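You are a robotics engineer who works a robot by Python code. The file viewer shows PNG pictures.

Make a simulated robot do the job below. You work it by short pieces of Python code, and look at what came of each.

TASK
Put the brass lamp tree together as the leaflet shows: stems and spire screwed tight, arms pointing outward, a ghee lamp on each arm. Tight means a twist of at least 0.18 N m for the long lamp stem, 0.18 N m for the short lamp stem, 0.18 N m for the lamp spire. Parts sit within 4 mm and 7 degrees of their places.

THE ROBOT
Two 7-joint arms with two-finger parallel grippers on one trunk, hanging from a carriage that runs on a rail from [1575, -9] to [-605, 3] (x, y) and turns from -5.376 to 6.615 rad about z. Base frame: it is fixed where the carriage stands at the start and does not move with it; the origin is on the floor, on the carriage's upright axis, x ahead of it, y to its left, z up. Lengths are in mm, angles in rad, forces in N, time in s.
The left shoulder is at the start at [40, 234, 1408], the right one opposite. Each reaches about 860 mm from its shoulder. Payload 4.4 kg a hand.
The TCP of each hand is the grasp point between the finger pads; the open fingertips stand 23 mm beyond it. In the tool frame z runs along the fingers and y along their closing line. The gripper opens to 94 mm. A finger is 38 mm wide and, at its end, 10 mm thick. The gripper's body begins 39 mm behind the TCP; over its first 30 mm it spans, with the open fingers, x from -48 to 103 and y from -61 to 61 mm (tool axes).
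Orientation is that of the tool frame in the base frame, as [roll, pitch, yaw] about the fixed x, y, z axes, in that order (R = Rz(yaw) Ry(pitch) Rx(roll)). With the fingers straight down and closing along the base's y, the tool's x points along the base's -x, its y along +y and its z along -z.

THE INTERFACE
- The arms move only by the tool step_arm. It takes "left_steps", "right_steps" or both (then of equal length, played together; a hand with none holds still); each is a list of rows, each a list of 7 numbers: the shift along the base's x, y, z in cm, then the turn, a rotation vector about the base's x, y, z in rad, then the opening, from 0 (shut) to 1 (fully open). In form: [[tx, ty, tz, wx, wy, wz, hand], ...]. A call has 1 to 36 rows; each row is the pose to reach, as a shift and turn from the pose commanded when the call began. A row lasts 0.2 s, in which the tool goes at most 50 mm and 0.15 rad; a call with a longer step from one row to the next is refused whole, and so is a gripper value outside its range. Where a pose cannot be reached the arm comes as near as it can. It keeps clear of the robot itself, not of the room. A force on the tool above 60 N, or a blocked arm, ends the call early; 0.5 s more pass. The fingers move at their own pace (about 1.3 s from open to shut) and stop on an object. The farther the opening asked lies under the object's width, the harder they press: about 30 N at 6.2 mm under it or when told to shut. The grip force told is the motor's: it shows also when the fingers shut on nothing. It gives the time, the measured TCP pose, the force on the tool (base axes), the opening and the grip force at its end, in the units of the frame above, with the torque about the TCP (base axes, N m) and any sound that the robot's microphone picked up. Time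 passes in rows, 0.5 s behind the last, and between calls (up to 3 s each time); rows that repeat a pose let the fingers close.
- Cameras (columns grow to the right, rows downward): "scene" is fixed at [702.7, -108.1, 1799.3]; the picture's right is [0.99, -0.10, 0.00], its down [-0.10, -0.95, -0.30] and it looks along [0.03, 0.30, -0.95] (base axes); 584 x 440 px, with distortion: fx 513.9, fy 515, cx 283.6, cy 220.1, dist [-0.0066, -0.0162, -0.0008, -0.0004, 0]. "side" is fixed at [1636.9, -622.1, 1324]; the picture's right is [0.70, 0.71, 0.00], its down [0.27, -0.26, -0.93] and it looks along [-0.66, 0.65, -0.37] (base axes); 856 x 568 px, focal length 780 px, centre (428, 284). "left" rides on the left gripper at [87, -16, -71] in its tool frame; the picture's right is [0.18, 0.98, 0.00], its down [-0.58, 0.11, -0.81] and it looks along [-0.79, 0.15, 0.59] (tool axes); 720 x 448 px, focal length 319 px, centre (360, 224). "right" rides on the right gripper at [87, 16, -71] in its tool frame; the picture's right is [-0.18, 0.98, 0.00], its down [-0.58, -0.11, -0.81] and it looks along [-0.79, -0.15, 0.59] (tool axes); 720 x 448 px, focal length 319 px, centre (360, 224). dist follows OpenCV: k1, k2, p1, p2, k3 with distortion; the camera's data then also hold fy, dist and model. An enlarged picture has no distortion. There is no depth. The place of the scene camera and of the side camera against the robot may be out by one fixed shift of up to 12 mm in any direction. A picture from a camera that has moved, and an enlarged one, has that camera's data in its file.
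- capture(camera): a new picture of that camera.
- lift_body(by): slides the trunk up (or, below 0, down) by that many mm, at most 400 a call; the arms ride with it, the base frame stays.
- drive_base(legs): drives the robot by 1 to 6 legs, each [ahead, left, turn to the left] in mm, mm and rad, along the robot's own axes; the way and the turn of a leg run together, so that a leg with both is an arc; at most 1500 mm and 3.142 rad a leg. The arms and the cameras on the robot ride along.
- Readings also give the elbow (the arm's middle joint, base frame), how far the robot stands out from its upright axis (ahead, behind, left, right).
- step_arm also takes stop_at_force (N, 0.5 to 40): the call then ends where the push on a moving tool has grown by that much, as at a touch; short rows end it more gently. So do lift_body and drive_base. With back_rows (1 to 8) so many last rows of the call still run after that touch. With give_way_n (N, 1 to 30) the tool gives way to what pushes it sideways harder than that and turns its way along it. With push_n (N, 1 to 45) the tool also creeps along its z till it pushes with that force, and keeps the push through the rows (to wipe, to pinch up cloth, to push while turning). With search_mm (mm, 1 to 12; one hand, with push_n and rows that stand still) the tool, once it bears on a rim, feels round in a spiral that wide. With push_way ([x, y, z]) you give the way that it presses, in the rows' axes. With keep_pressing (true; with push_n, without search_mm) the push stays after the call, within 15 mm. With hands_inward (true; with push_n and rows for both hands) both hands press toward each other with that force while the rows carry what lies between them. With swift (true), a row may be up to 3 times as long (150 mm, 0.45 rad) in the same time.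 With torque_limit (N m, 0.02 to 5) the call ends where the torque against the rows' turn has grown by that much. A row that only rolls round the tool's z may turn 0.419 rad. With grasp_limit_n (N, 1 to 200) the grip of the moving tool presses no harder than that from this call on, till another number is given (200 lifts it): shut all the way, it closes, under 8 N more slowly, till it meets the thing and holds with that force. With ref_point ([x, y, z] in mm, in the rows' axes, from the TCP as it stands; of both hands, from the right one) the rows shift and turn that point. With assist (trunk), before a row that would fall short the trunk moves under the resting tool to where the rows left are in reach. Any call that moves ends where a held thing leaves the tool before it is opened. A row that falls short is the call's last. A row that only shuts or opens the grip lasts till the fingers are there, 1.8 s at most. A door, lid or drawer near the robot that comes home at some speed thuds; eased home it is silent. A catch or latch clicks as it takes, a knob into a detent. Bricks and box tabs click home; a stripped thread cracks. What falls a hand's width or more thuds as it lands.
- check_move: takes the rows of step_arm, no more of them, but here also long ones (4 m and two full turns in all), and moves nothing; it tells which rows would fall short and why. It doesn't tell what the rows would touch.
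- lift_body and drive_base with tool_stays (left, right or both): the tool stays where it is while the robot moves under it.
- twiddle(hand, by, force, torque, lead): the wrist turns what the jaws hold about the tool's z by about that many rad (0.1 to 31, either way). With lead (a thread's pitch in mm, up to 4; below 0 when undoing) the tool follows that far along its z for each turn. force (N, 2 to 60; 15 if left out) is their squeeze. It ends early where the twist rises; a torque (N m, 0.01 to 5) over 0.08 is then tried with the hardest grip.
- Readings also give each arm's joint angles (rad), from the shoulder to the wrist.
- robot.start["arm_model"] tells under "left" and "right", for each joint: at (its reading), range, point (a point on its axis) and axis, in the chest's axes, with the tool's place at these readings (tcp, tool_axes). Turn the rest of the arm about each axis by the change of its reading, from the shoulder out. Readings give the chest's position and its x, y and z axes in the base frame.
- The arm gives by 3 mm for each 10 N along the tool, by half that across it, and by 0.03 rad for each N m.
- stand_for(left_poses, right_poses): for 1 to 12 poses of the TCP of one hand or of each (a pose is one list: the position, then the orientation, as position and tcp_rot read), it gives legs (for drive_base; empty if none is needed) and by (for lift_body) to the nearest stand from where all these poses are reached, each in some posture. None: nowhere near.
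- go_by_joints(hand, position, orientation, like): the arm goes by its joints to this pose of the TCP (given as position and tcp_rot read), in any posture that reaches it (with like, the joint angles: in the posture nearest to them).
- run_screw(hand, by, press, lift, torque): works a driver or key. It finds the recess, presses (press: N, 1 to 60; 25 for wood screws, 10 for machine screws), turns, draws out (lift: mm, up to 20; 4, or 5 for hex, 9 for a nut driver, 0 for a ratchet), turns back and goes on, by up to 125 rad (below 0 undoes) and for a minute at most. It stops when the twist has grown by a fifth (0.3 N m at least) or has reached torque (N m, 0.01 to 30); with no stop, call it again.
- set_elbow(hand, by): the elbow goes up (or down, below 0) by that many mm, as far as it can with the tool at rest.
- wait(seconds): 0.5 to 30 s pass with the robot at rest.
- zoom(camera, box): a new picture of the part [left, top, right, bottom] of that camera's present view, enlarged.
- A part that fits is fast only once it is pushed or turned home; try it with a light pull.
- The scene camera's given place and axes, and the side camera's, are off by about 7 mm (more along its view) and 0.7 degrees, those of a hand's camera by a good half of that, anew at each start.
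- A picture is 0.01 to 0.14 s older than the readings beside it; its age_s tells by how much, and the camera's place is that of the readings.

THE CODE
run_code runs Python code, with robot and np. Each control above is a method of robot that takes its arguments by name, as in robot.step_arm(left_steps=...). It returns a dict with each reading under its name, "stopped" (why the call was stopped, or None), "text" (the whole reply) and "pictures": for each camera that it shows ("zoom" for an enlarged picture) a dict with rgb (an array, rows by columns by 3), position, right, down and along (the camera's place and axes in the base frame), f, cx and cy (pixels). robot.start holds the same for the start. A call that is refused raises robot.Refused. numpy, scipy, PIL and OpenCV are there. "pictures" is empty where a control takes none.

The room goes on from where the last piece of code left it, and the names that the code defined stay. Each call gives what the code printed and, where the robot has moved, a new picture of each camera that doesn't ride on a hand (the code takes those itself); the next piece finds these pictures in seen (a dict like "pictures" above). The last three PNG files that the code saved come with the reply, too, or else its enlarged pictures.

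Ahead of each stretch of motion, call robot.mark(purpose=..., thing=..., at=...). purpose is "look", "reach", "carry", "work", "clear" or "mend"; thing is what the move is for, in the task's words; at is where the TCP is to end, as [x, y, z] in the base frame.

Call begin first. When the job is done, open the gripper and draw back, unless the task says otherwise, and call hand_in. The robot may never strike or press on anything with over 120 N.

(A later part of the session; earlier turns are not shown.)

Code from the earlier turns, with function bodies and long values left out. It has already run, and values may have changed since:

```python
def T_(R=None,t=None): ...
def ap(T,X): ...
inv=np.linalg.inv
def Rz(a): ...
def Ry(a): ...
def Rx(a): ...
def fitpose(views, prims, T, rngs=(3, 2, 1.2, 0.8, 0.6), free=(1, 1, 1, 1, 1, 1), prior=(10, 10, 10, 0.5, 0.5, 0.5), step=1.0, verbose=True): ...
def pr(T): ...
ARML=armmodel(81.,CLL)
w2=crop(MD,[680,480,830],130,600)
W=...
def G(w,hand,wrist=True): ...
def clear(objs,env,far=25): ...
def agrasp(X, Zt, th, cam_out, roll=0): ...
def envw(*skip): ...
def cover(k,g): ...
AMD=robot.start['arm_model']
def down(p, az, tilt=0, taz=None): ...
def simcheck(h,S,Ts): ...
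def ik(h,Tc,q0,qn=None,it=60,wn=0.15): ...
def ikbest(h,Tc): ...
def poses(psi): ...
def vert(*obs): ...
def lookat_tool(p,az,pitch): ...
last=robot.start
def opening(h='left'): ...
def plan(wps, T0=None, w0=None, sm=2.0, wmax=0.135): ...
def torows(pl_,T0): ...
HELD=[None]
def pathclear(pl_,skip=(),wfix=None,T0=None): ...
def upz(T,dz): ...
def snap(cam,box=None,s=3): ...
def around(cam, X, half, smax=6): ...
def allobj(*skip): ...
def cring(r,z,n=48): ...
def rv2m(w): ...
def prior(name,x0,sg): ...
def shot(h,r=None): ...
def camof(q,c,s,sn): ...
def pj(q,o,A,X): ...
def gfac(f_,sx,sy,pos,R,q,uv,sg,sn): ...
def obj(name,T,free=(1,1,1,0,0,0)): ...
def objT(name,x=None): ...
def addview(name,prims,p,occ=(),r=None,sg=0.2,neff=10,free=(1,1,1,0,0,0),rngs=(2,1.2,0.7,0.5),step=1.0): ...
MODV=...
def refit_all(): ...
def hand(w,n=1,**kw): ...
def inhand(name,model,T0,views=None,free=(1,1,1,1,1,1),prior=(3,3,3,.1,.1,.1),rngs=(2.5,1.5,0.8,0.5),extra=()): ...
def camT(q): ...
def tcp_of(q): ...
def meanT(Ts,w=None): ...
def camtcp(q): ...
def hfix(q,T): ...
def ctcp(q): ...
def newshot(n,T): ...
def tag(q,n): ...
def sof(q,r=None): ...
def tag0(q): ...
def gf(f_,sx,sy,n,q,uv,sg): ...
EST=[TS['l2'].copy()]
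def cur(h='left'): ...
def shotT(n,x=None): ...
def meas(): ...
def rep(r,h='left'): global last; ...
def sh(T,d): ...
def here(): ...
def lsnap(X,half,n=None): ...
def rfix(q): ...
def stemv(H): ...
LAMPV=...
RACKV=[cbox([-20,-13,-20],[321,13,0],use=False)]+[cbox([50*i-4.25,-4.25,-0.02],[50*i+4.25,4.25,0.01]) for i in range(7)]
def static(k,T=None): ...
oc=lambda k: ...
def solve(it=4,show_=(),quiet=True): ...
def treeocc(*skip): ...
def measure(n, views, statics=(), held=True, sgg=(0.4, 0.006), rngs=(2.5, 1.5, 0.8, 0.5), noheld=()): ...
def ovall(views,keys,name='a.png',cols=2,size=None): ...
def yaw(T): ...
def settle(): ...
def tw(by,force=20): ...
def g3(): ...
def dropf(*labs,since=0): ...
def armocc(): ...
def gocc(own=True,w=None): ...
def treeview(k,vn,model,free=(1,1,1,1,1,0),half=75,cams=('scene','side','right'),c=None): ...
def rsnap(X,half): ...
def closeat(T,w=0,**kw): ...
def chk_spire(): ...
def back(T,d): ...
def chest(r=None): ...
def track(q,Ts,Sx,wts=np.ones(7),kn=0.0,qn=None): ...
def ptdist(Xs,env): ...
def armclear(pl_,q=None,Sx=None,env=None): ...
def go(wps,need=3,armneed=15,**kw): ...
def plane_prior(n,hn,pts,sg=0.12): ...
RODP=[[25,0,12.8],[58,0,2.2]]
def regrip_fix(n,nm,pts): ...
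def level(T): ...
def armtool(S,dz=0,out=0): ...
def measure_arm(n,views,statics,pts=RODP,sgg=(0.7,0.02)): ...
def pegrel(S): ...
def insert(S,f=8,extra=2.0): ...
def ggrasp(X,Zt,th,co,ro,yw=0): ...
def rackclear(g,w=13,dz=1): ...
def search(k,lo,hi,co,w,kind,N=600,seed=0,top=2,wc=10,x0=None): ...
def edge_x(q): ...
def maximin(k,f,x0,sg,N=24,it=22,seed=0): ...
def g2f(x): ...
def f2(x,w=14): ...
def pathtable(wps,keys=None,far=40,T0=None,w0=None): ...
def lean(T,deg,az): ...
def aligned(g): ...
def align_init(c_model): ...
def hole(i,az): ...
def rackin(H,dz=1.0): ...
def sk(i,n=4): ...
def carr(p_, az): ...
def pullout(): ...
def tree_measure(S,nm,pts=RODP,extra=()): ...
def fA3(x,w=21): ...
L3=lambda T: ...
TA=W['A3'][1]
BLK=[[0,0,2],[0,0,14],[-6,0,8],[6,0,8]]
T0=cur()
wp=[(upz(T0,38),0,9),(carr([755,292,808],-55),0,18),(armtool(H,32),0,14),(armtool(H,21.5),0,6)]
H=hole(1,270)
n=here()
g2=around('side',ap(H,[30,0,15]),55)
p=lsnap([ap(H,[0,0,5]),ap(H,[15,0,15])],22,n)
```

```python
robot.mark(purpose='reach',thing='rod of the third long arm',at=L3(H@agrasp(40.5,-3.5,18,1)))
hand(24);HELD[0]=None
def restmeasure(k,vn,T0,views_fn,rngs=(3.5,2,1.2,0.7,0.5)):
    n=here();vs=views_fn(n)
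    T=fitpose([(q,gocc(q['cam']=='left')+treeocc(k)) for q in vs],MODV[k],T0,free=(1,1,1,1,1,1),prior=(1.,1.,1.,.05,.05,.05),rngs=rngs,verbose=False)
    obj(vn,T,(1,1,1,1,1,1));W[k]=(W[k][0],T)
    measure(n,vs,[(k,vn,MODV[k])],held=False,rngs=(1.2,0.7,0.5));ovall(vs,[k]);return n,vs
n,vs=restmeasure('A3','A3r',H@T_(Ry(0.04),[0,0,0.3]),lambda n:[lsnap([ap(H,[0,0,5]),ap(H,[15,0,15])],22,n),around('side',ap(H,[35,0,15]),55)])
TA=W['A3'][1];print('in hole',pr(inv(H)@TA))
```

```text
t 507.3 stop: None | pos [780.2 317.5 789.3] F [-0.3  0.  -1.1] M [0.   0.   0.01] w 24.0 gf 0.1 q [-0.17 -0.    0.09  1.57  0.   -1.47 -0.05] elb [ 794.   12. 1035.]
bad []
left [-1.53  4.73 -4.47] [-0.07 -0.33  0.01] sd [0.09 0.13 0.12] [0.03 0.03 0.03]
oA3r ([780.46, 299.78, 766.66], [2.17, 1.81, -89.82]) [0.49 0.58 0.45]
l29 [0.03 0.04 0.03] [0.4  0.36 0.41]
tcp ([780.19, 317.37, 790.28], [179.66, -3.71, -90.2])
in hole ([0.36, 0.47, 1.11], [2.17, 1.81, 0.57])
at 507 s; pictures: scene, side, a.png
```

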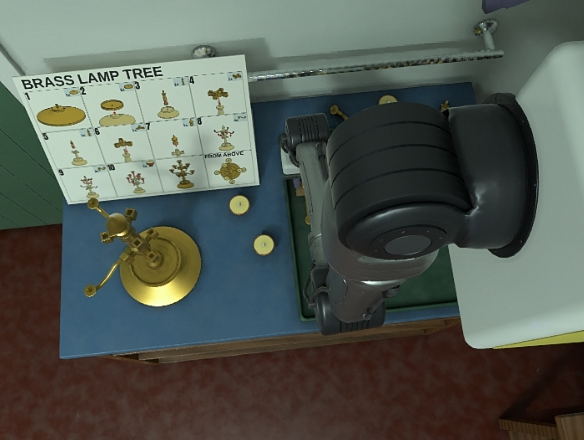

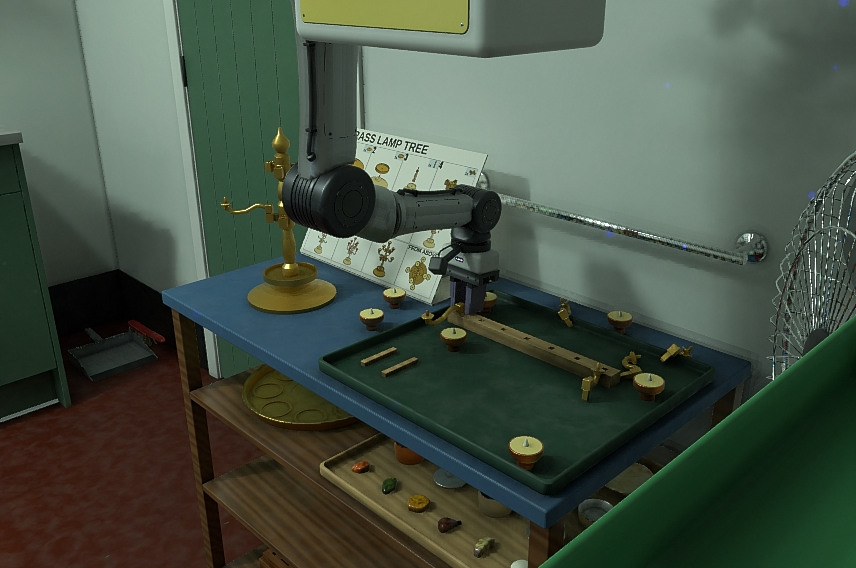

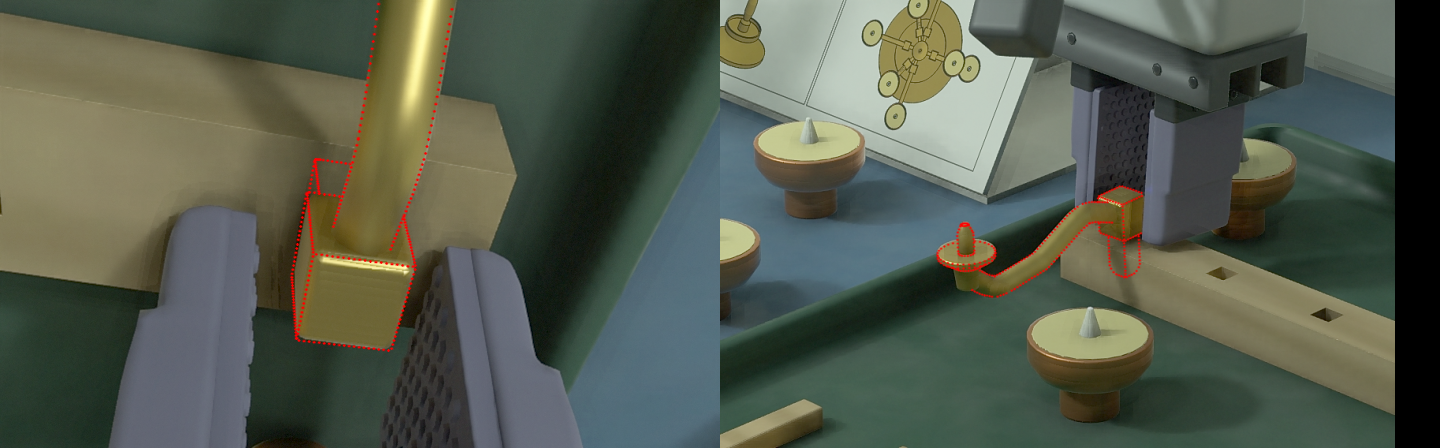

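```python
TAl=H@T_(Rz(0.005)@Ry(0.03)@Rx(0.015),[0.3,0.3,0.8]);gR=agrasp(39.5,-3.3,17.5,1)
wp=[(TAl@agrasp(5,7,3,1),24,10),(TAl@agrasp(30,3,13,1),24,10),(TAl@gR,24,6)]
pathtable(wp)
r=go(wp,need=1.5,sm=1.5)
n=here();p=lsnap([ap(TA,[40,0,5]),ap(TA,[75,0,20])],25,n);g2=around('side',ap(TA,[35,0,15]),55)
measure(n,[p,g2],[('A3','A3r',MODV['A3']),('rack','rack_',RACKV)],held=False);ovall([p,g2],['A3']);TA=W['A3'][1]
print('target in tool',pr(inv(cur())@TA@gR),ap(inv(cur())@TA,np.array(RODP)))
```

```text
10 {'rack': (2.0, 3, 0), 'A3': (5.2, 3, 0), 'tray': (9.9, 0, 9), 'L4': (12.6, 1, 0), 'rim': (13.6, 1, 9), 'table': (15.9, 0, 9), 'L5': (17.3, 4, 9)}
arm (136, 'A3', 0) (0.38, 'j2', 9) [-0.48 -0.03  0.11  1.75  0.08 -0.94 -0.1 ] [ 800. -101. 1063.]
rows 10 clear grip (1.8, 'rack', 3, 0) held (99,)
t 509.7 stop: None | pos [779.6 253.7 782.9] F [-0.6  0.   0.7] M [-0.01  0.   -0.02] w 24.0 gf 0.0 q [-0.48 -0.02  0.1   1.74  0.06 -0.93 -0.09] elb [ 801. -102. 1065.]
   off [-0.71  0.42 -0.94] [-0.1   0.47 -0.12]
bad []
left [-1.53  4.73 -4.48] [-0.07 -0.33  0.01] sd [0.09 0.13 0.11] [0.03 0.03 0.03]
oA3r ([780.18, 300.05, 766.46], [1.95, 1.83, -89.92]) [0.24 0.32 0.26]
orack_ ([779.99, 300.14, 765.58], [-0.0, 0.0, -0.38]) [0.11 0.13 0.16]
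l30 [ 0.24 -0.22 -0.69] [0.16 0.36 0.19]
tcp ([779.96, 252.79, 782.6], [-179.25, 19.18, -89.91])
target in tool ([-0.58, 0.34, -0.85], [1.12, -0.15, -0.58]) [[-19.29   0.29  11.1 ]
 [ 15.37  -0.06  11.38]]
at 510 s; pictures: scene, side, a.png
```

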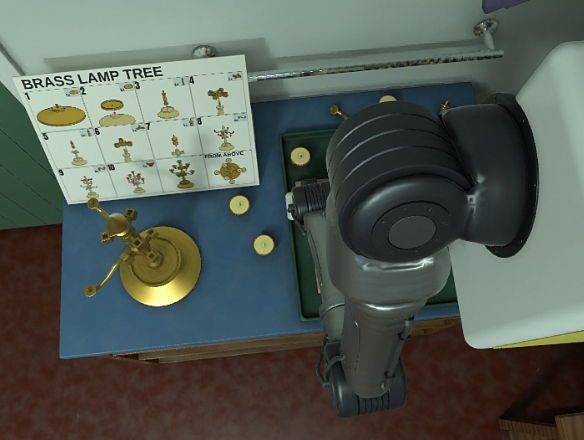

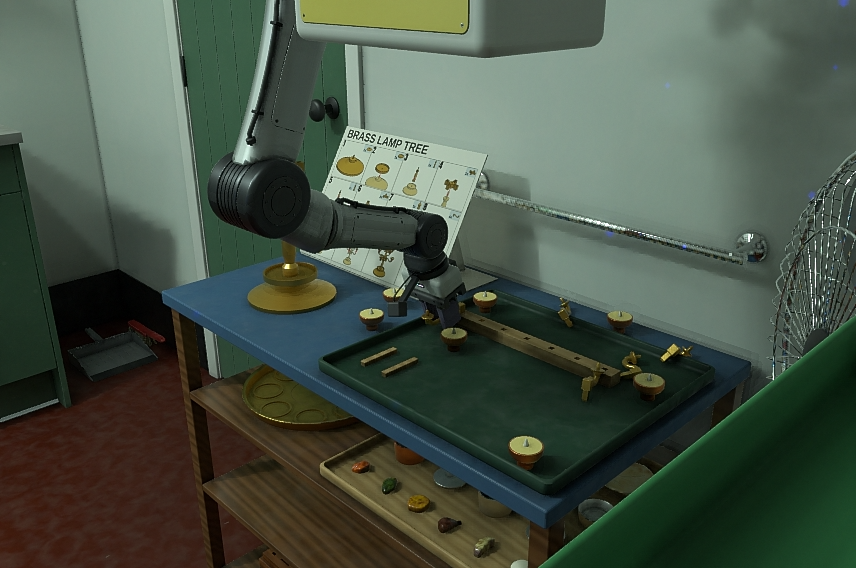

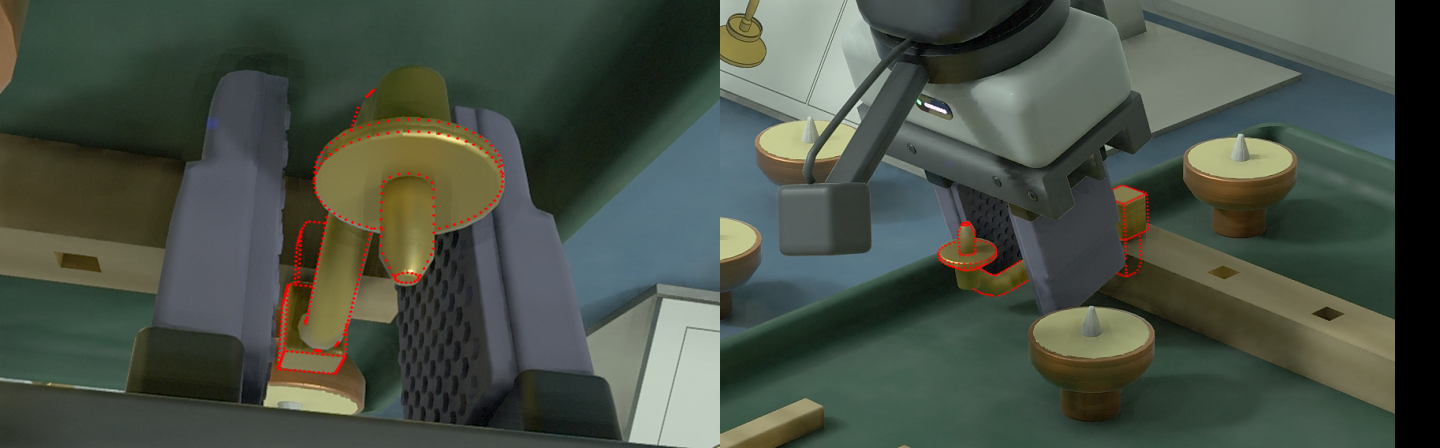

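```python
hand(0);HELD[0]=('A3',inv(cur())@W['A3'][1]);align_init([42,0,7])
n=here();p=lsnap([ap(TA,[40,0,5]),ap(TA,[75,0,20])],25,n);g2=around('side',ap(TA,[35,0,15]),55)
measure_arm(n,[p,g2],[('rack','rack_',RACKV)]);ovall([p,g2],['A3'])
S0=sk(0);T0=upz(cur(),22)
wp=[(upz(cur(),24),0,6),(upz(cur(),50),0,16),(carr([690,240,880],-40),0,35),(carr([560,215,935],15),0,35),(armtool(S0,28,22),0,18),(armtool(S0,24,4),0,8),(armtool(S0,21,0),0,4)]
pathtable(wp);pl=go(wp,dry=True)
```

```text
t 510.6 stop: None | pos [779.7 252.9 782.6] F [ 0.6 -0.8 -0.5] M [0.   0.03 0.02] w 7.5 gf 29.7 q [-0.48 -0.02  0.1   1.74  0.07 -0.93 -0.09] elb [ 798. -101. 1064.]
bad []
left [-1.53  4.73 -4.47] [-0.06 -0.33  0.01] sd [0.09 0.13 0.11] [0.03 0.03 0.03]
oA3l31 ([779.58, 299.65, 766.48], [1.09, 1.6, -89.6]) [0.35 0.35 0.32]
orack_ ([780.01, 300.13, 765.56], [-0.0, 0.0, -0.38]) [0.11 0.13 0.15]
l31 [-0.38  0.19  0.44] [0.16 0.32 0.18]
tcp ([779.58, 252.98, 783.03], [-179.24, 19.2, -89.89])
in hand ([-38.63, 0.33, 30.98], [-179.81, 17.6, -0.55])
bad []
left [-1.53  4.73 -4.47] [-0.06 -0.33  0.01] sd [0.09 0.13 0.11] [0.03 0.03 0.03]
in hand ([-38.65, 0.21, 30.95], [179.66, 17.57, -0.26]) world ([779.68, 299.63, 766.53], [0.47, 1.63, -89.87])
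29 {'rack': (-10.1, 1, 0), 'hub4': (3.9, 1, 28), 'tray': (5.6, 1, 0), 'hub3': (7.0, 8, 28), 'short': (11.2, 0, 28), 'table': (11.6, 1, 0), 'A1': (18.8, 0, 28), 'rim': (20.1, 1, 0), 'long': (22.0, 1, 28)}
arm (107, 'spire', 28) (0.17, 'j6', 24) [-0.   -0.09  0.97  1.95 -0.36 -1.8   1.29] [ 809.   63. 1036.]
rows 29 clear grip (7.0, 'hub3', 8, 28) held (-7.3, 'rack', 1, 2)
at 511 s; pictures: scene, side, a.png
```

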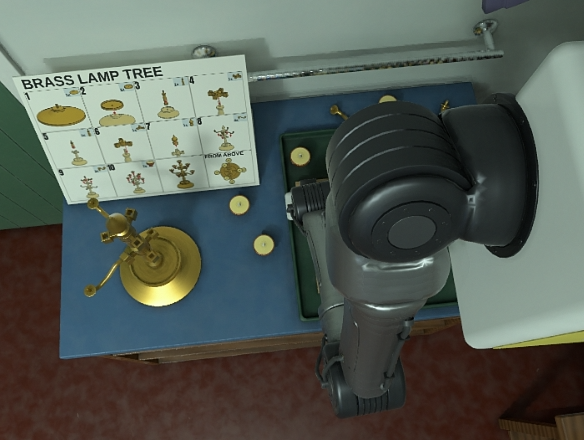

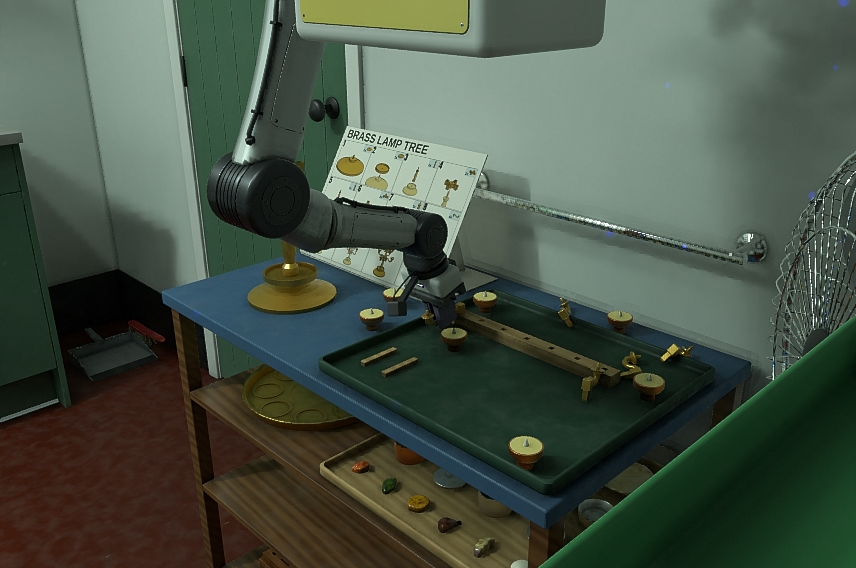

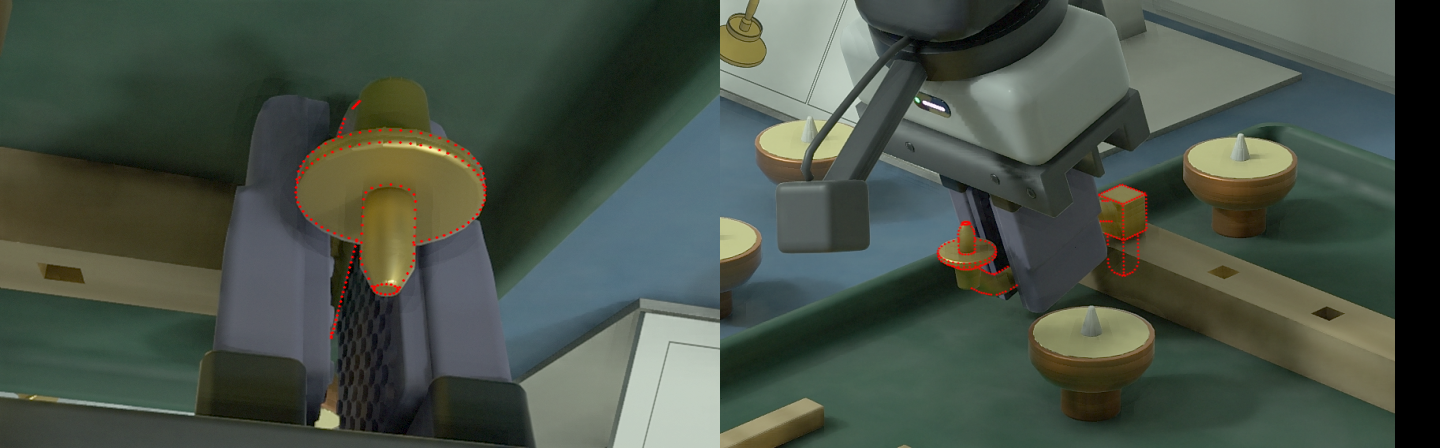

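```python
robot.mark(purpose='carry',thing='third long arm into the four-socket hub',at=L3(armtool(S0,0)))
pullout()
wp=[(upz(cur(),26),0,16),(carr([690,240,880],-40),0,35),(carr([560,215,935],15),0,35),(armtool(S0,28,22),0,18),(armtool(S0,24,4),0,8),(armtool(S0,21.5,0),0,4)]
r=go(wp);settle()
p,g2,g4=tree_measure(S0,'A3');S0=sk(0);pegrel(S0)
```

```text
arm (162, 'rack', 0) (0.38, 'j2', 5) [-0.5  -0.02  0.1   1.83  0.07 -0.99 -0.09] [ 799. -107. 1068.]
rows 5 clear grip (99,) held (99,)
t 512.0 stop: None | pos [779.3 253.4 804.4] F [ 0.  -0.3 -0.9] M [ 0.02 -0.01  0.02] w 7.5 gf 30.0 q [-0.5  -0.02  0.1   1.82  0.07 -1.   -0.08] elb [ 798. -106. 1066.]
   off [-0.08  0.01  0.41] [-0.08  0.09 -0.14]
arm (107, 'spire', 24) (0.17, 'j6', 20) [-0.   -0.09  0.97  1.95 -0.36 -1.8   1.29] [ 809.   63. 1036.]
rows 25 clear grip (7.0, 'hub3', 8, 24) held (4.4, 'hub4', 1, 24)
t 517.3 stop: None | pos [513.3 219.7 949.1] F [-0.6  0.3 -0.9] M [ 0.01  0.   -0.04] w 7.5 gf 29.7 q [-0.04 -0.06  0.92  1.95 -0.31 -1.82  1.35] elb [ 797.   49. 1036.]
   off [-0.54 -0.43  0.84] [ 0.07 -0.14 -0.11]
t 518.3 stop: None | pos [513.6 220.1 949.1] F [-0.4  0.  -1.2] M [ 0.03 -0.02 -0.01] w 7.5 gf 30.0 q [-0.04 -0.06  0.92  1.95 -0.31 -1.82  1.35] elb [ 796.   47. 1034.]
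no view hub4 right
bad [('hub4Vside', 3.5)]
left [-1.53  4.73 -4.48] [-0.06 -0.33  0.01] sd [0.09 0.13 0.11] [0.03 0.03 0.03]
oA3l32 ([481.45, 188.33, 930.82], [0.18, -0.56, 43.14]) [0.33 0.28 0.25]
ohub4V ([458.26, 166.83, 891.52], [0.25, -0.06, 43.09]) [0.14 0.14 0.16]
l32 [ 0.37 -0.04 -0.16] [0.29 0.26 0.25]
tcp ([514.88, 219.41, 949.14], [-179.76, 17.47, 42.83])
in hand ([-38.05, 0.2, 31.18], [179.83, 18.02, -0.41])
bad []
left [-1.52  4.73 -4.48] [-0.06 -0.33  0.01] sd [0.08 0.13 0.11] [0.03 0.03 0.03]
in hand ([-38.07, 0.21, 31.24], [179.52, 18.03, -0.26]) world ([481.45, 188.32, 930.8], [-0.18, -0.56, 43.0])
peg tip in socket frame [ 0.79 -0.21  4.28] angles [-0.18, -0.56, -0.09]
at 518 s; pictures: scene, side, a.png
```

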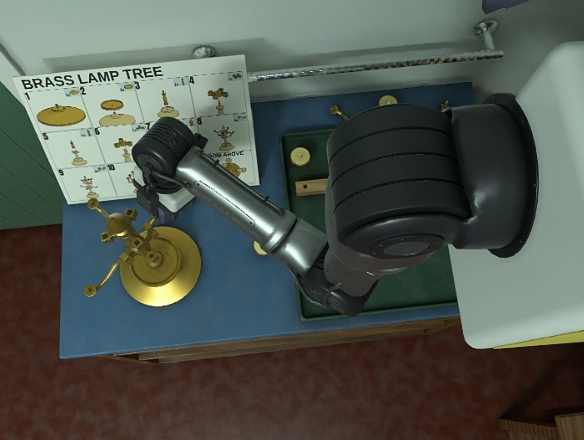

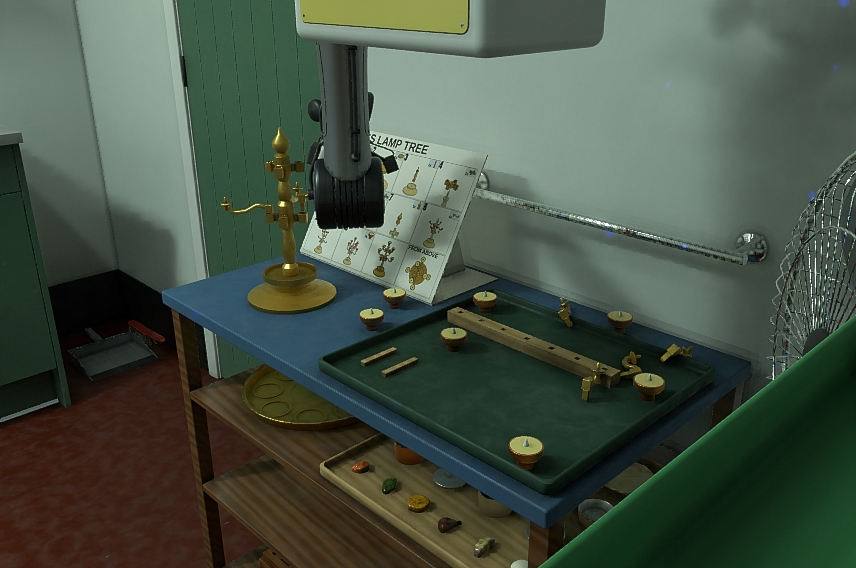

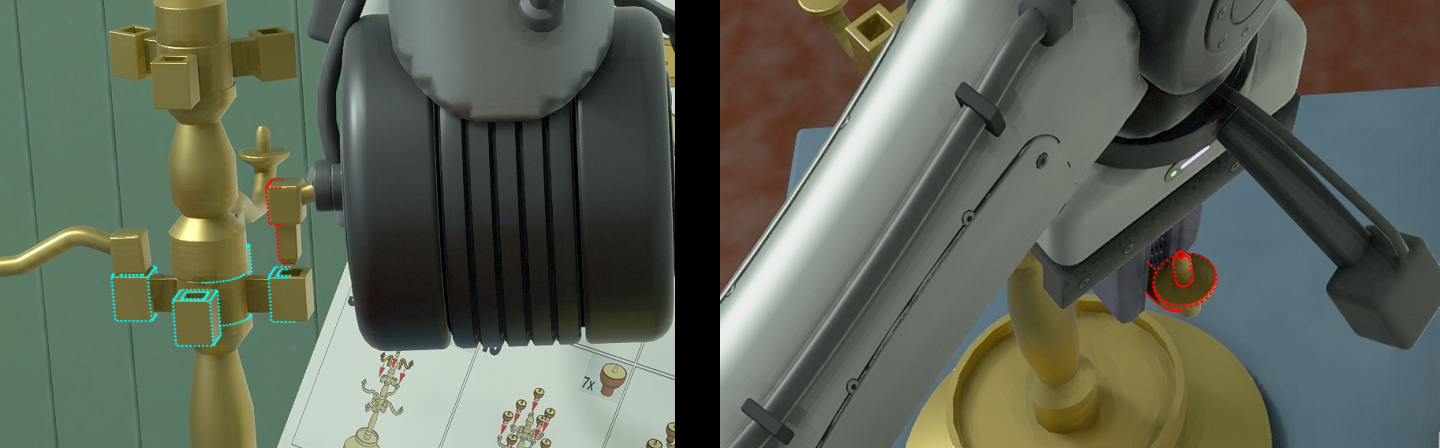

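```python
r=insert(S0)
g2=around('side',ap(S0,[10,0,10]),40);p=around('left',[ap(S0,[0,0,0])],35)
ovall([g2],['A3','hub4'])
```

```text
arm (104, 'spire', 0) (0.19, 'j6', 0) [-0.01 -0.1   0.96  1.89 -0.36 -1.73  1.33] [ 811.   58. 1036.]
rows 14 clear grip (99,) held (99,)
t 521.7 stop: stopped in row 14 (left hand): the force on the tool changed by as much as was asked; the commanded pose now lies on the row's line, as far along as the tool got | pos [515.8 219.8 927.4] F [0.4 0.2 1. ] M [-0.01  0.02 -0.02] w 7.5 gf 30.4 q [-0.04 -0.07  0.92  1.89 -0.33 -1.75  1.37] elb [ 802.   46. 1034.]
   >> stopped in row 14 (left hand): the force on the tool changed by as much as was asked; the commanded pose now lies on the row's line, as far along as the tool got
   off [0.83 0.33 2.22] [-0.16 -0.03 -0.04]
   estimate reset
peg tip in socket frame [  0.78  -0.37 -16.71] angles [-0.13, 0.08, -0.04]
at 522 s; pictures: scene, side, a.png
```

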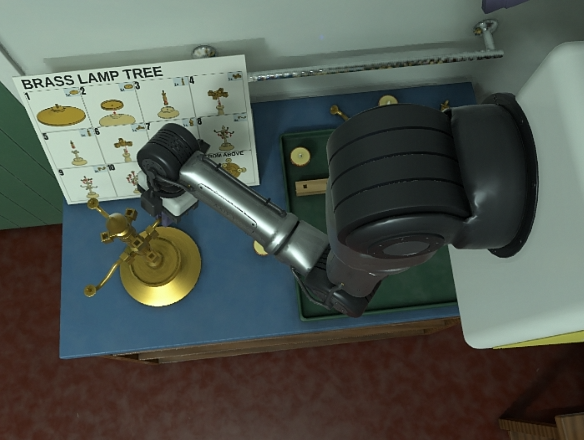

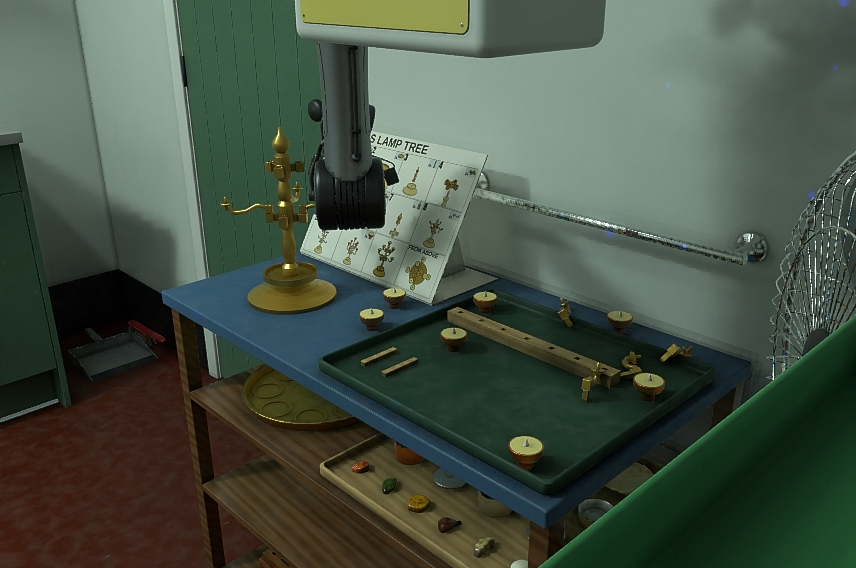

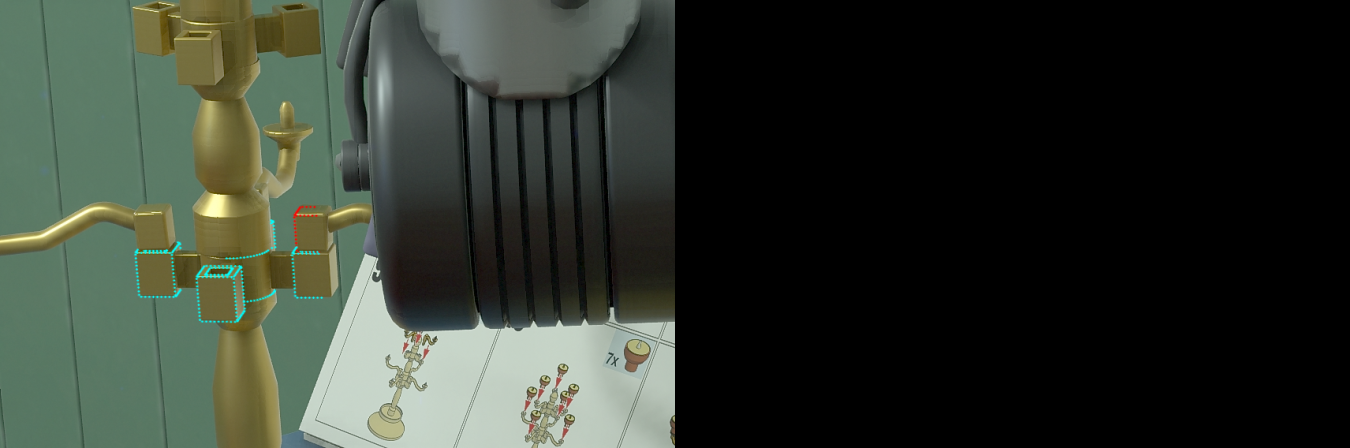

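```python
print(np.array(AMD['left']['range']).round(2).tolist())
TA=W['A4'][1];env=envw('A3','A4');print(pr(TA),TA[:3,2])
def fA4(x,co,w=23):
    X,Zt,th,ro=x;g=agrasp(X,Zt,th,co,ro);T=TA@g;G_=G(w,'left')
    c=clear([(G_[:6],T),(G(12,'left')[:6],T)],env,far=10);c2=clear([(G_[6:],T),(G_[6:],back(T,30)),(G_[6:],upz(T,25))],env,far=40)
    g0=agrasp(X,Zt,th,co,0)
    return (c,c2,cover(4,g),rackclear(g0,22))
for co in (1,0):
  for x in [(-12,2,-10,0),(-12,2,-5,0),(-12,2,0,0),(-10,3,-15,0),(-10,3,-20,0),(-12,2,-10,10),(-12,2,-10,-10)]: print(co,x,fA4(x,co))
```

```text
[[-1.15, 2.97], [-0.4, 2.57], [-2.57, 2.57], [0.03, 2.51], [-2.86, 2.86], [-2.01, 2.01], [-3.0, 3.0]]
([920.7, 418.8, 761.3], [-38.24, 16.32, 119.4]) [-0.65 -0.11  0.75]
1 (-12, 2, -10, 0) ((4.8, 'rim', 3), (31.3, 'rack', 0), (0, 0, 0.7), 2.5)
1 (-12, 2, -5, 0) ((3.9, 'tray', 3), (27.1, 'rim', 0), (0, 0, 0.79), 2.8)
1 (-12, 2, 0, 0) ((2.7, 'tray', 3), (21.4, 'rail', 6), (0, 0, 0.87), 3.0)
1 (-10, 3, -15, 0) ((3.7, 'rim', 3), (29.2, 'rack', 0), (1, 2.7, 0.63), 2.6)
1 (-10, 3, -20, 0) ((4.3, 'rim', 3), (26.4, 'rack', 0), (0, 0, 0.56), 2.1)
1 (-12, 2, -10, 10) ((4.2, 'rim', 0), (31.0, 'rail', 1), (0, 0, 0.7), 2.5)
1 (-12, 2, -10, -10) ((3.2, 'tray', 3), (23.0, 'L4', 1), (0, 0, 0.7), 2.5)
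0 (-12, 2, -10, 0) ((4.8, 'rim', 0), (30.5, 'rim', 0), (0, 0, 0.7), 2.5)
0 (-12, 2, -5, 0) ((3.9, 'tray', 0), (26.3, 'rim', 0), (0, 0, 0.79), 2.8)
0 (-12, 2, 0, 0) ((2.7, 'tray', 0), (21.4, 'rail', 6), (0, 0, 0.87), 3.0)
0 (-10, 3, -15, 0) ((3.7, 'rim', 0), (29.4, 'rack', 0), (1, 2.7, 0.63), 2.6)
0 (-10, 3, -20, 0) ((4.3, 'rim', 0), (26.7, 'rack', 0), (0, 0, 0.56), 2.1)
0 (-12, 2, -10, 10) ((4.2, 'rim', 3), (31.0, 'rail', 1), (0, 0, 0.7), 2.5)
0 (-12, 2, -10, -10) ((3.2, 'tray', 0), (23.0, 'L4', 1), (0, 0, 0.7), 2.5)
at 522 s; pictures: none, as the robot has not moved
```

```python
gA4=agrasp(-11.5,2,-9,1,3);TG=TA@gA4;print(pr(TG))
sv=HELD[0];HELD[0]=None;Wsv=W['A3'];W['A3']=(ARML,S0@T_(Ry(0.025),[0,0,0.4]))
T0=cur()
def trk(wp,T0=None,w0=22,every=4):
    pl=plan(wp,T0=T0,w0=w0);o=track(last['left_joint angles'],[T for T,w in pl],chest())
    for k in list(range(0,len(pl),every))+[len(pl)-1]: print(k,pl[k][0][:3,3].round(),o[k][0].round(2),'elb',o[k][1][3].round(),'wr',o[k][1][5].round())
    print(armclear(pl));sub=pl if len(pl)<=36 else pl[::-1][::int(np.ceil(len(pl)/36))][::-1]
    print(robot.check_move(left_steps=torows(sub,cur()))['text']);return pl
wpS=[(back(T0,42),24,12),(down([640,260,960],70,15,120),24,35),(down([800,330,880],100,25,190),23,40),(back(TG,70),23,30),(back(TG,32),23,16),(TG,23,10)]
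pl=trk(wpS)
wpL=[(back(T0,42),24,12),(down([640,240,960],-30,10,40),24,35),(down([760,260,900],-110,0),23,40),(down([830,330,860],-180,15,190),23,40),(back(TG,70),23,30),(back(TG,32),23,16),(TG,23,10)]
pl=trk(wpL)
HELD[0]=sv;W['A3']=Wsv
```

```text
([912.28, 403.84, 784.61], [145.91, 8.92, 124.64])
0 [516. 220. 931.] [-0.05 -0.07  0.92  1.9  -0.33 -1.76  1.37] elb [ 802.   48. 1035.] wr [ 553.  254. 1085.]
4 [539. 232. 966.] [ 0.05 -0.13  0.95  2.   -0.43 -1.88  1.33] elb [ 824.   80. 1038.] wr [ 570.  268. 1121.]
8 [648. 264. 954.] [ 0.33 -0.4   1.16  2.01 -0.62 -1.97  1.57] elb [ 923.  167. 1077.] wr [ 625.  298. 1111.]
12 [778. 321. 891.] [ 0.4  -0.62  1.28  1.87 -0.38 -1.77  2.1 ] elb [ 998.  172. 1118.] wr [ 715.  317. 1040.]
16 [867. 382. 845.] [ 0.31 -0.63  1.12  1.62 -0.09 -1.57  2.75] elb [1003.  149. 1112.] wr [782. 351. 980.]
20 [902. 400. 801.] [ 0.24 -0.56  0.96  1.41  0.03 -1.38  2.93] elb [ 981.  133. 1094.] wr [815. 365. 933.]
23 [912. 404. 785.] [ 0.23 -0.54  0.94  1.33  0.04 -1.32  2.94] elb [ 974.  134. 1090.] wr [826. 369. 917.]
((103, 'spire', 0), (-0.24, 'j2', 14), array([ 0.23, -0.54,  0.94,  1.33,  0.04, -1.32,  2.94]), array([ 974.,  134., 1090.]))
left hand would fall short: row 15, 16, 17, 18, 19, 20, 21, 22, 23, 24 (row 15: the arm would meet the robot's body; short by 24.0 mm and 0.105 rad; another posture of the arm reaches the last pose; with assist the robot looks for a place from which the rows are in reach)
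0 [516. 220. 931.] [-0.05 -0.07  0.92  1.9  -0.33 -1.76  1.37] elb [ 802.   48. 1035.] wr [ 553.  254. 1085.]
4 [531. 229. 966.] [-0.   -0.1   0.91  2.01 -0.38 -1.86  1.25] elb [ 814.   62. 1036.] wr [ 568.  261. 1121.]
8 [579. 234. 964.] [-0.07 -0.17  0.82  2.1  -0.32 -1.87  0.83] elb [ 839.   38. 1037.] wr [ 611.  258. 1121.]
12 [627. 239. 961.] [-0.16 -0.18  0.68  2.15 -0.24 -1.9   0.46] elb [ 847.    8. 1040.] wr [ 651.  257. 1120.]
16 [673. 246. 943.] [-0.27 -0.16  0.5   2.16 -0.14 -1.85  0.14] elb [ 842.  -29. 1045.] wr [ 692.  256. 1104.]
20 [719. 253. 921.] [-0.35 -0.09  0.31  2.13 -0.04 -1.76 -0.16] elb [ 819.  -57. 1050.] wr [ 729.  256. 1082.]
24 [763. 264. 898.] [-0.38  0.02  0.13  2.07  0.08 -1.68 -0.46] elb [ 782.  -64. 1052.] wr [ 761.  262. 1060.]
28 [793. 293. 881.] [-0.33  0.16 -0.03  1.97  0.25 -1.56 -0.79] elb [ 737.  -42. 1051.] wr [ 775.  283. 1042.]
32 [823. 323. 864.] [-0.22  0.28 -0.18  1.85  0.43 -1.45 -1.18] elb [ 700.   -0. 1052.] wr [ 786.  314. 1021.]
36 [849. 354. 852.] [-0.15  0.36 -0.31  1.75  0.59 -1.22 -1.61] elb [ 675.   29. 1057.] wr [ 791.  330. 1002.]
40 [873. 386. 842.] [-0.04  0.43 -0.44  1.61  0.82 -0.97 -2.14] elb [ 658.   65. 1063.] wr [790. 351. 976.]
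44 [902. 400. 801.] [ 0.03  0.34 -0.5   1.41  0.85 -0.87 -2.29] elb [ 690.   88. 1054.] wr [815. 365. 933.]
47 [912. 404. 785.] [ 0.06  0.31 -0.51  1.33  0.86 -0.84 -2.32] elb [ 704.   97. 1051.] wr [826. 369. 917.]
((80, 'leaflet', 47), (0.1, 'j6', 13), array([ 0.06,  0.31, -0.51,  1.33,  0.86, -0.84, -2.32]), array([ 704.,   97., 1051.]))
every row is in reach
at 522 s; pictures: scene, side
```

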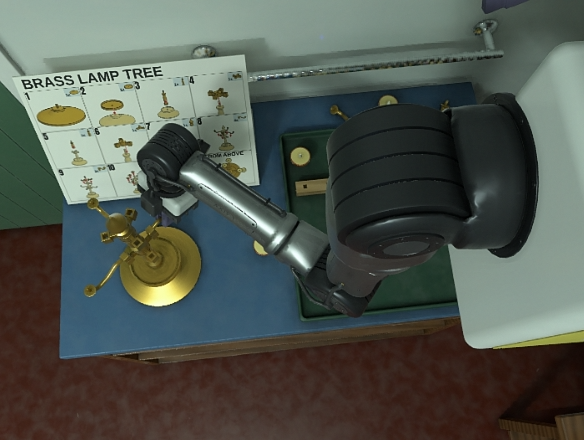

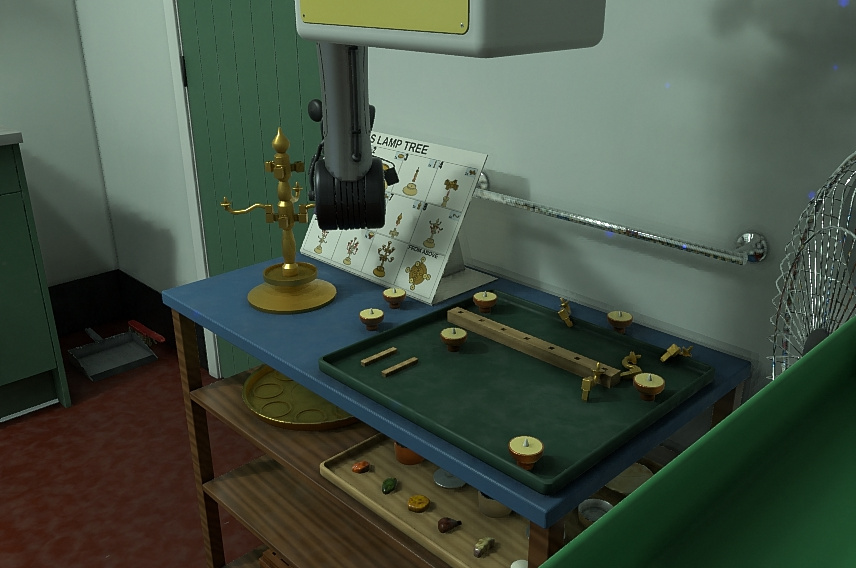

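```python
plan.__defaults__=(None,None,2.0,0.145)
T0=cur();w1=[(back(T0,42),24,12),(down([590,235,965],-5,14,40),24,30)]
robot.mark(purpose='clear',thing='third long arm in the four-socket hub',at=L3(w1[-1][0]))
hand(22);HELD[0]=None;W['A3']=(ARML,S0@T_(Ry(0.025),[0,0,0.4]))
pathtable(w1);r=go(w1)
w2=[(down([750,260,905],-105,2),23,40),(down([830,330,860],-180,18,195),23,40),(back(TG,70),23,30),(back(TG,32),23,16)]
pathtable(w2)
robot.mark(purpose='reach',thing='fourth long arm',at=L3(TG))
r=go(w2,need=8);settle()
n=here();p=lsnap([ap(TA,[0,0,5]),ap(TA,[30,0,12])],25,n);g2=around('side',ap(TA,[30,0,10]),60)
measure(n,[p,g2],[('A4','A4_',MODV['A4'])],held=False,rngs=(3.5,2,1.2,0.7,0.5));ovall([p,g2],['A4'])
TA=W['A4'][1];TG=TA@gA4;print('target in tool',pr(inv(cur())@TG))
```

```text
t 522.2 stop: None | pos [514.8 219.  926.4] F [ 0.2  0.4 -0.1] M [-0.02  0.03  0.02] w 21.9 gf 0.1 q [-0.04 -0.07  0.92  1.89 -0.33 -1.75  1.37] elb [ 800.   46. 1036.]
12 {'A3': (0.2, 3, 5), 'hub3': (8.6, 8, 0), 'hub4': (12.1, 0, 0)}
arm (103, 'spire', 0) (0.12, 'j6', 10) [-0.07 -0.18  0.8   2.11 -0.34 -1.89  0.6 ] [ 846.   39. 1038.]
rows 12 clear grip (0.2, 'A3', 3, 5) held (99,)
Traceback (most recent call last):
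  File "code125", line 5, in <module>
    pathtable(w1);r=go(w1)
                    ~~^^^^
  File "code83", line 23, in go
    return _go(wps,need=need,**kw)
  File "code54", line 14, in go
    if need is not None and min(bg[0],bh[0])<need: raise RuntimeError('too close')
                                                   ^^^^^^^^^^^^^^^^^^^^^^^^^^^^^^^
RuntimeError: too close
at 523 s; pictures: scene, side
```

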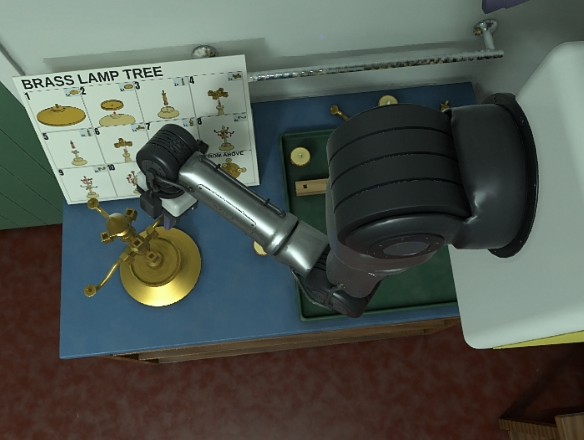

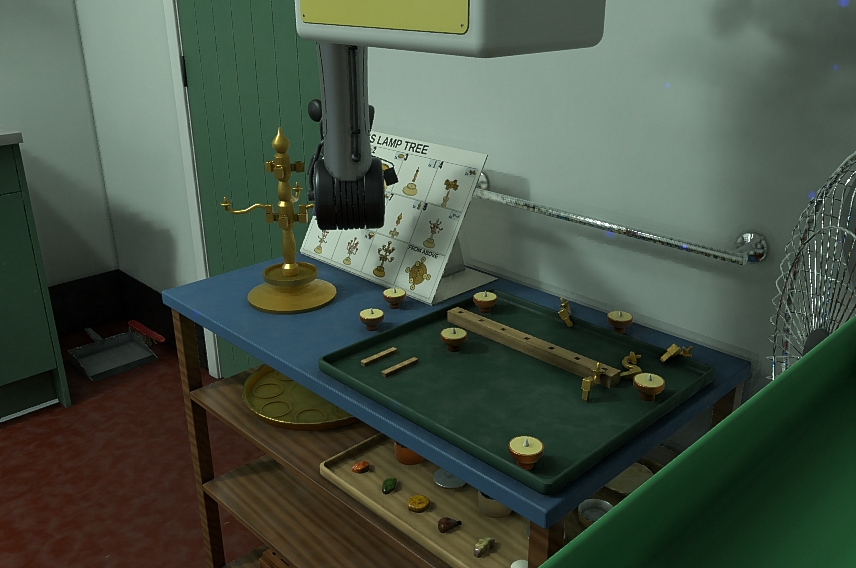

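```python
T0=cur();w1=[(sh(back(T0,30),[-1,-1,0]),24,12),(sh(back(T0,58),[-1,-1,0]),24,16),(down([600,225,975],-5,14,40),24,30)]
pathtable(w1);r=go(w1,need=2.5)
w2=[(down([750,260,905],-105,2),23,40),(down([830,330,860],-180,18,195),23,40),(back(TG,70),23,30),(back(TG,32),23,16)]
pathtable(w2)
robot.mark(purpose='reach',thing='fourth long arm',at=L3(TG))
r=go(w2,need=8);settle()
n=here();p=lsnap([ap(TA,[0,0,5]),ap(TA,[30,0,12])],25,n);g2=around('side',ap(TA,[30,0,10]),60)
measure(n,[p,g2],[('A4','A4_',MODV['A4'])],held=False,rngs=(3.5,2,1.2,0.7,0.5));ovall([p,g2],['A4'])
TA=W['A4'][1];TG=TA@gA4;print('target in tool',pr(inv(cur())@TG))
```

```text
12 {'A3': (5.6, 4, 0), 'hub3': (8.4, 8, 0), 'hub4': (12.3, 0, 0)}
arm (103, 'spire', 0) (0.1, 'j6', 11) [-0.08 -0.22  0.81  2.17 -0.35 -1.91  0.57] [ 857.   34. 1040.]
rows 12 clear grip (5.6, 'A3', 4, 0) held (99,)
t 525.3 stop: None | pos [598.7 224.5 973.6] F [0.  0.1 0.7] M [0.01 0.01 0.  ] w 23.2 gf 0.1 q [-0.23 -0.05  0.64  2.16 -0.16 -1.97  0.84] elb [ 797.  -15. 1039.]
   off [-0.76 -0.19 -1.11] [0.17 0.22 0.12]
33 {'rim': (18.3, 3, 32), 'A4': (19.8, 3, 32)}
arm (92, 'hub3', 28) (0.05, 'j6', 0) [ 0.08  0.46 -0.65  1.46  0.91 -0.8  -2.17] [ 654.  103. 1069.]
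rows 33 clear grip (18.3, 'rim', 3, 32) held (99,)
t 532.3 stop: None | pos [895.  397.1 811.3] F [-0.4  0.4 -0.3] M [-0.01  0.04  0.03] w 23.2 gf 0.1 q [ 0.12  0.49 -0.73  1.45  0.93 -0.76 -2.12] elb [ 642.  113. 1077.]
   off [-0.11 -0.48  0.5 ] [-0.06 -0.08  0.08]
t 533.3 stop: None | pos [893.2 397.5 810.7] F [-0.1  0.3  0.3] M [-0.03 -0.01  0.  ] w 23.2 gf 0.0 q [ 0.12  0.49 -0.73  1.45  0.93 -0.76 -2.12] elb [ 642.  113. 1077.]
bad []
left [-1.53  4.75 -4.48] [-0.06 -0.33  0.01] sd [0.08 0.13 0.11] [0.03 0.03 0.03]
oA4_ ([920.93, 418.93, 761.37], [-38.14, 16.25, 119.42]) [0.19 0.23 0.24]
l33 [-0.08 -0.47 -0.01] [0.38 0.27 0.33]
tcp ([894.31, 396.45, 811.13], [145.91, 8.94, 124.69])
target in tool ([-0.05, 0.96, 32.97], [0.1, 0.06, 0.09])
at 533 s; pictures: scene, side, a.png
```

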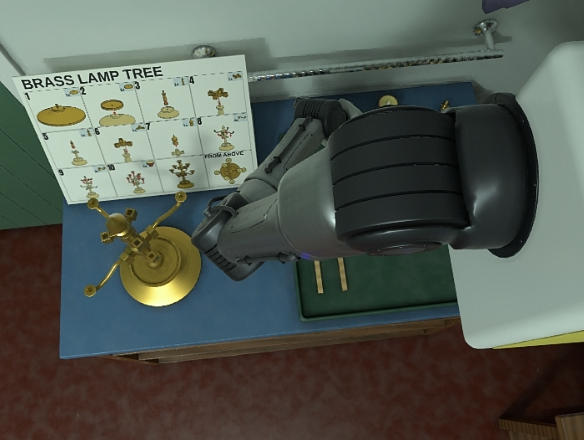

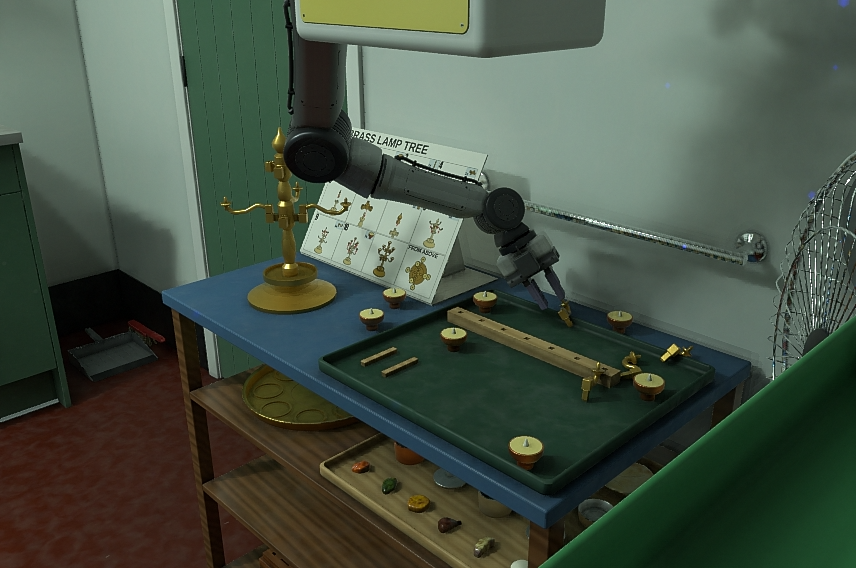

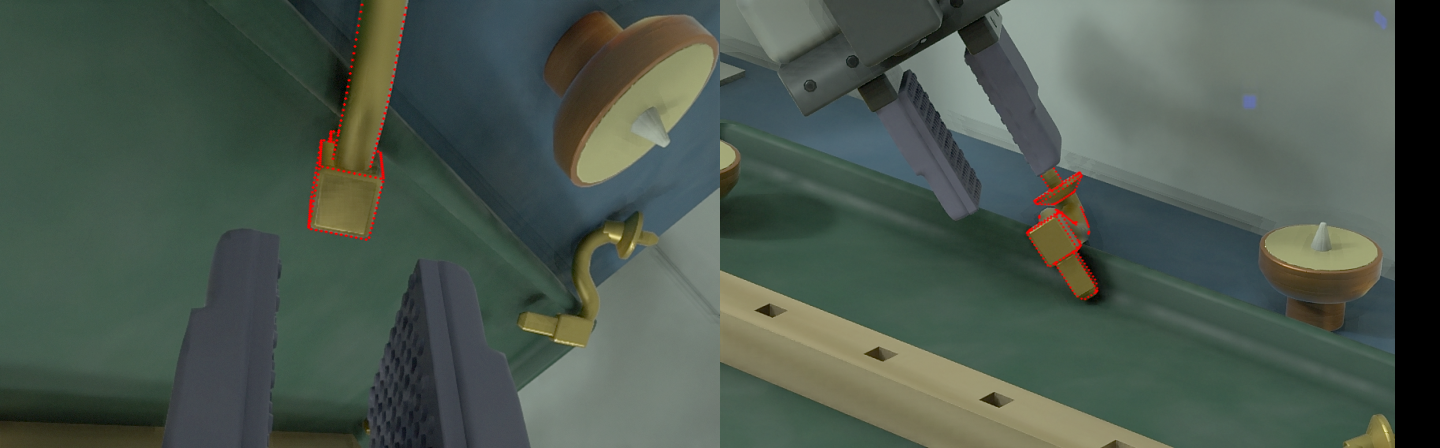

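```python
pL=lsnap([ap(W['L3'][1],[0,0,20])],32,n);pA=lsnap([ap(W['A5'][1],[22,0,10])],45,n)
addview('L3_',LAMPV,pL,gocc(True),rngs=(2.5,1.5,0.8,0.5));addview('A5_',MODV['A5'],pA,gocc(True),free=(1,1,1,1,1,1),rngs=(2.5,1.5,0.8,0.5),sg=0.3)
solve(3,['oL3_','oA5_','oA4_']);EST[0]=shotT(n)
for k,v in(('L3','L3_'),('A5','A5_'),('A4','A4_')): W[k]=(W[k][0],objT(v))
ovall([pL,pA],['L3','A5'],'b.png')
TA=W['A4'][1];TG=TA@gA4
r=go([(back(TG,18),23,6),(TG,23,4)],need=2,stop_at_force=5,sm=1)
n=here();p=lsnap([ap(TA,[0,0,5]),ap(TA,[25,0,12])],22,n);g2=around('side',ap(TA,[20,0,10]),50)
measure(n,[p,g2],[('A4','A4_',MODV['A4'])],held=False);ovall([p,g2],['A4']);TA=W['A4'][1];TG=TA@gA4
print('target in tool',pr(inv(cur())@TG));print('block in tool',ap(inv(cur())@TA,np.array([[0,0,0],[0,0,15],[6.3,0,0],[-6.3,0,0]])))
```

```text
bad [('A5_left', 4.3)]
left [-1.53  4.75 -4.49] [-0.06 -0.33  0.01] sd [0.08 0.13 0.11] [0.03 0.03 0.03]
oL3_ ([992.47, 477.04, 739.3], [0.0, -0.0, 0.0]) [0.15 0.18 0.19]
oA5_ ([1122.22, 418.26, 763.69], [28.95, 34.02, 95.94]) [0.21 0.24 0.26]
oA4_ ([920.93, 418.96, 761.35], [-38.13, 16.25, 119.43]) [0.18 0.22 0.23]
arm (76, 'leaflet', 9) (0.82, 'j2', 9) [ 0.15  0.42 -0.75  1.33  0.94 -0.71 -2.18] [ 669.  125. 1068.]
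rows 9 clear grip (4.7, 'A4', 0, 8) held (99,)
t 535.4 stop: None | pos [912.2 404.5 784.7] F [ 0.3 -1.1  0.8] M [ 0.   -0.02 -0.03] w 23.2 gf 0.0 q [ 0.15  0.42 -0.75  1.32  0.95 -0.71 -2.18] elb [ 671.  125. 1069.]
   off [-0.26  0.3   0.72] [-0.02 -0.14  0.11]
bad []
left [-1.54  4.75 -4.49] [-0.06 -0.33  0.01] sd [0.08 0.13 0.11] [0.03 0.03 0.03]
oA4_ ([920.93, 419.0, 761.3], [-38.03, 16.23, 119.43]) [0.17 0.19 0.2 ]
l34 [-0.09 -0.23 -0.03] [0.39 0.26 0.29]
tcp ([912.39, 403.85, 784.87], [145.98, 8.87, 124.69])
target in tool ([0.08, 0.11, 0.33], [0.12, 0.03, 0.07])
block in tool [[11.14  0.59 27.09]
 [13.48 -0.16 12.29]
 [17.36  0.6  28.07]
 [ 4.92  0.59 26.11]]
at 535 s; pictures: scene, side, b.png, a.png
```

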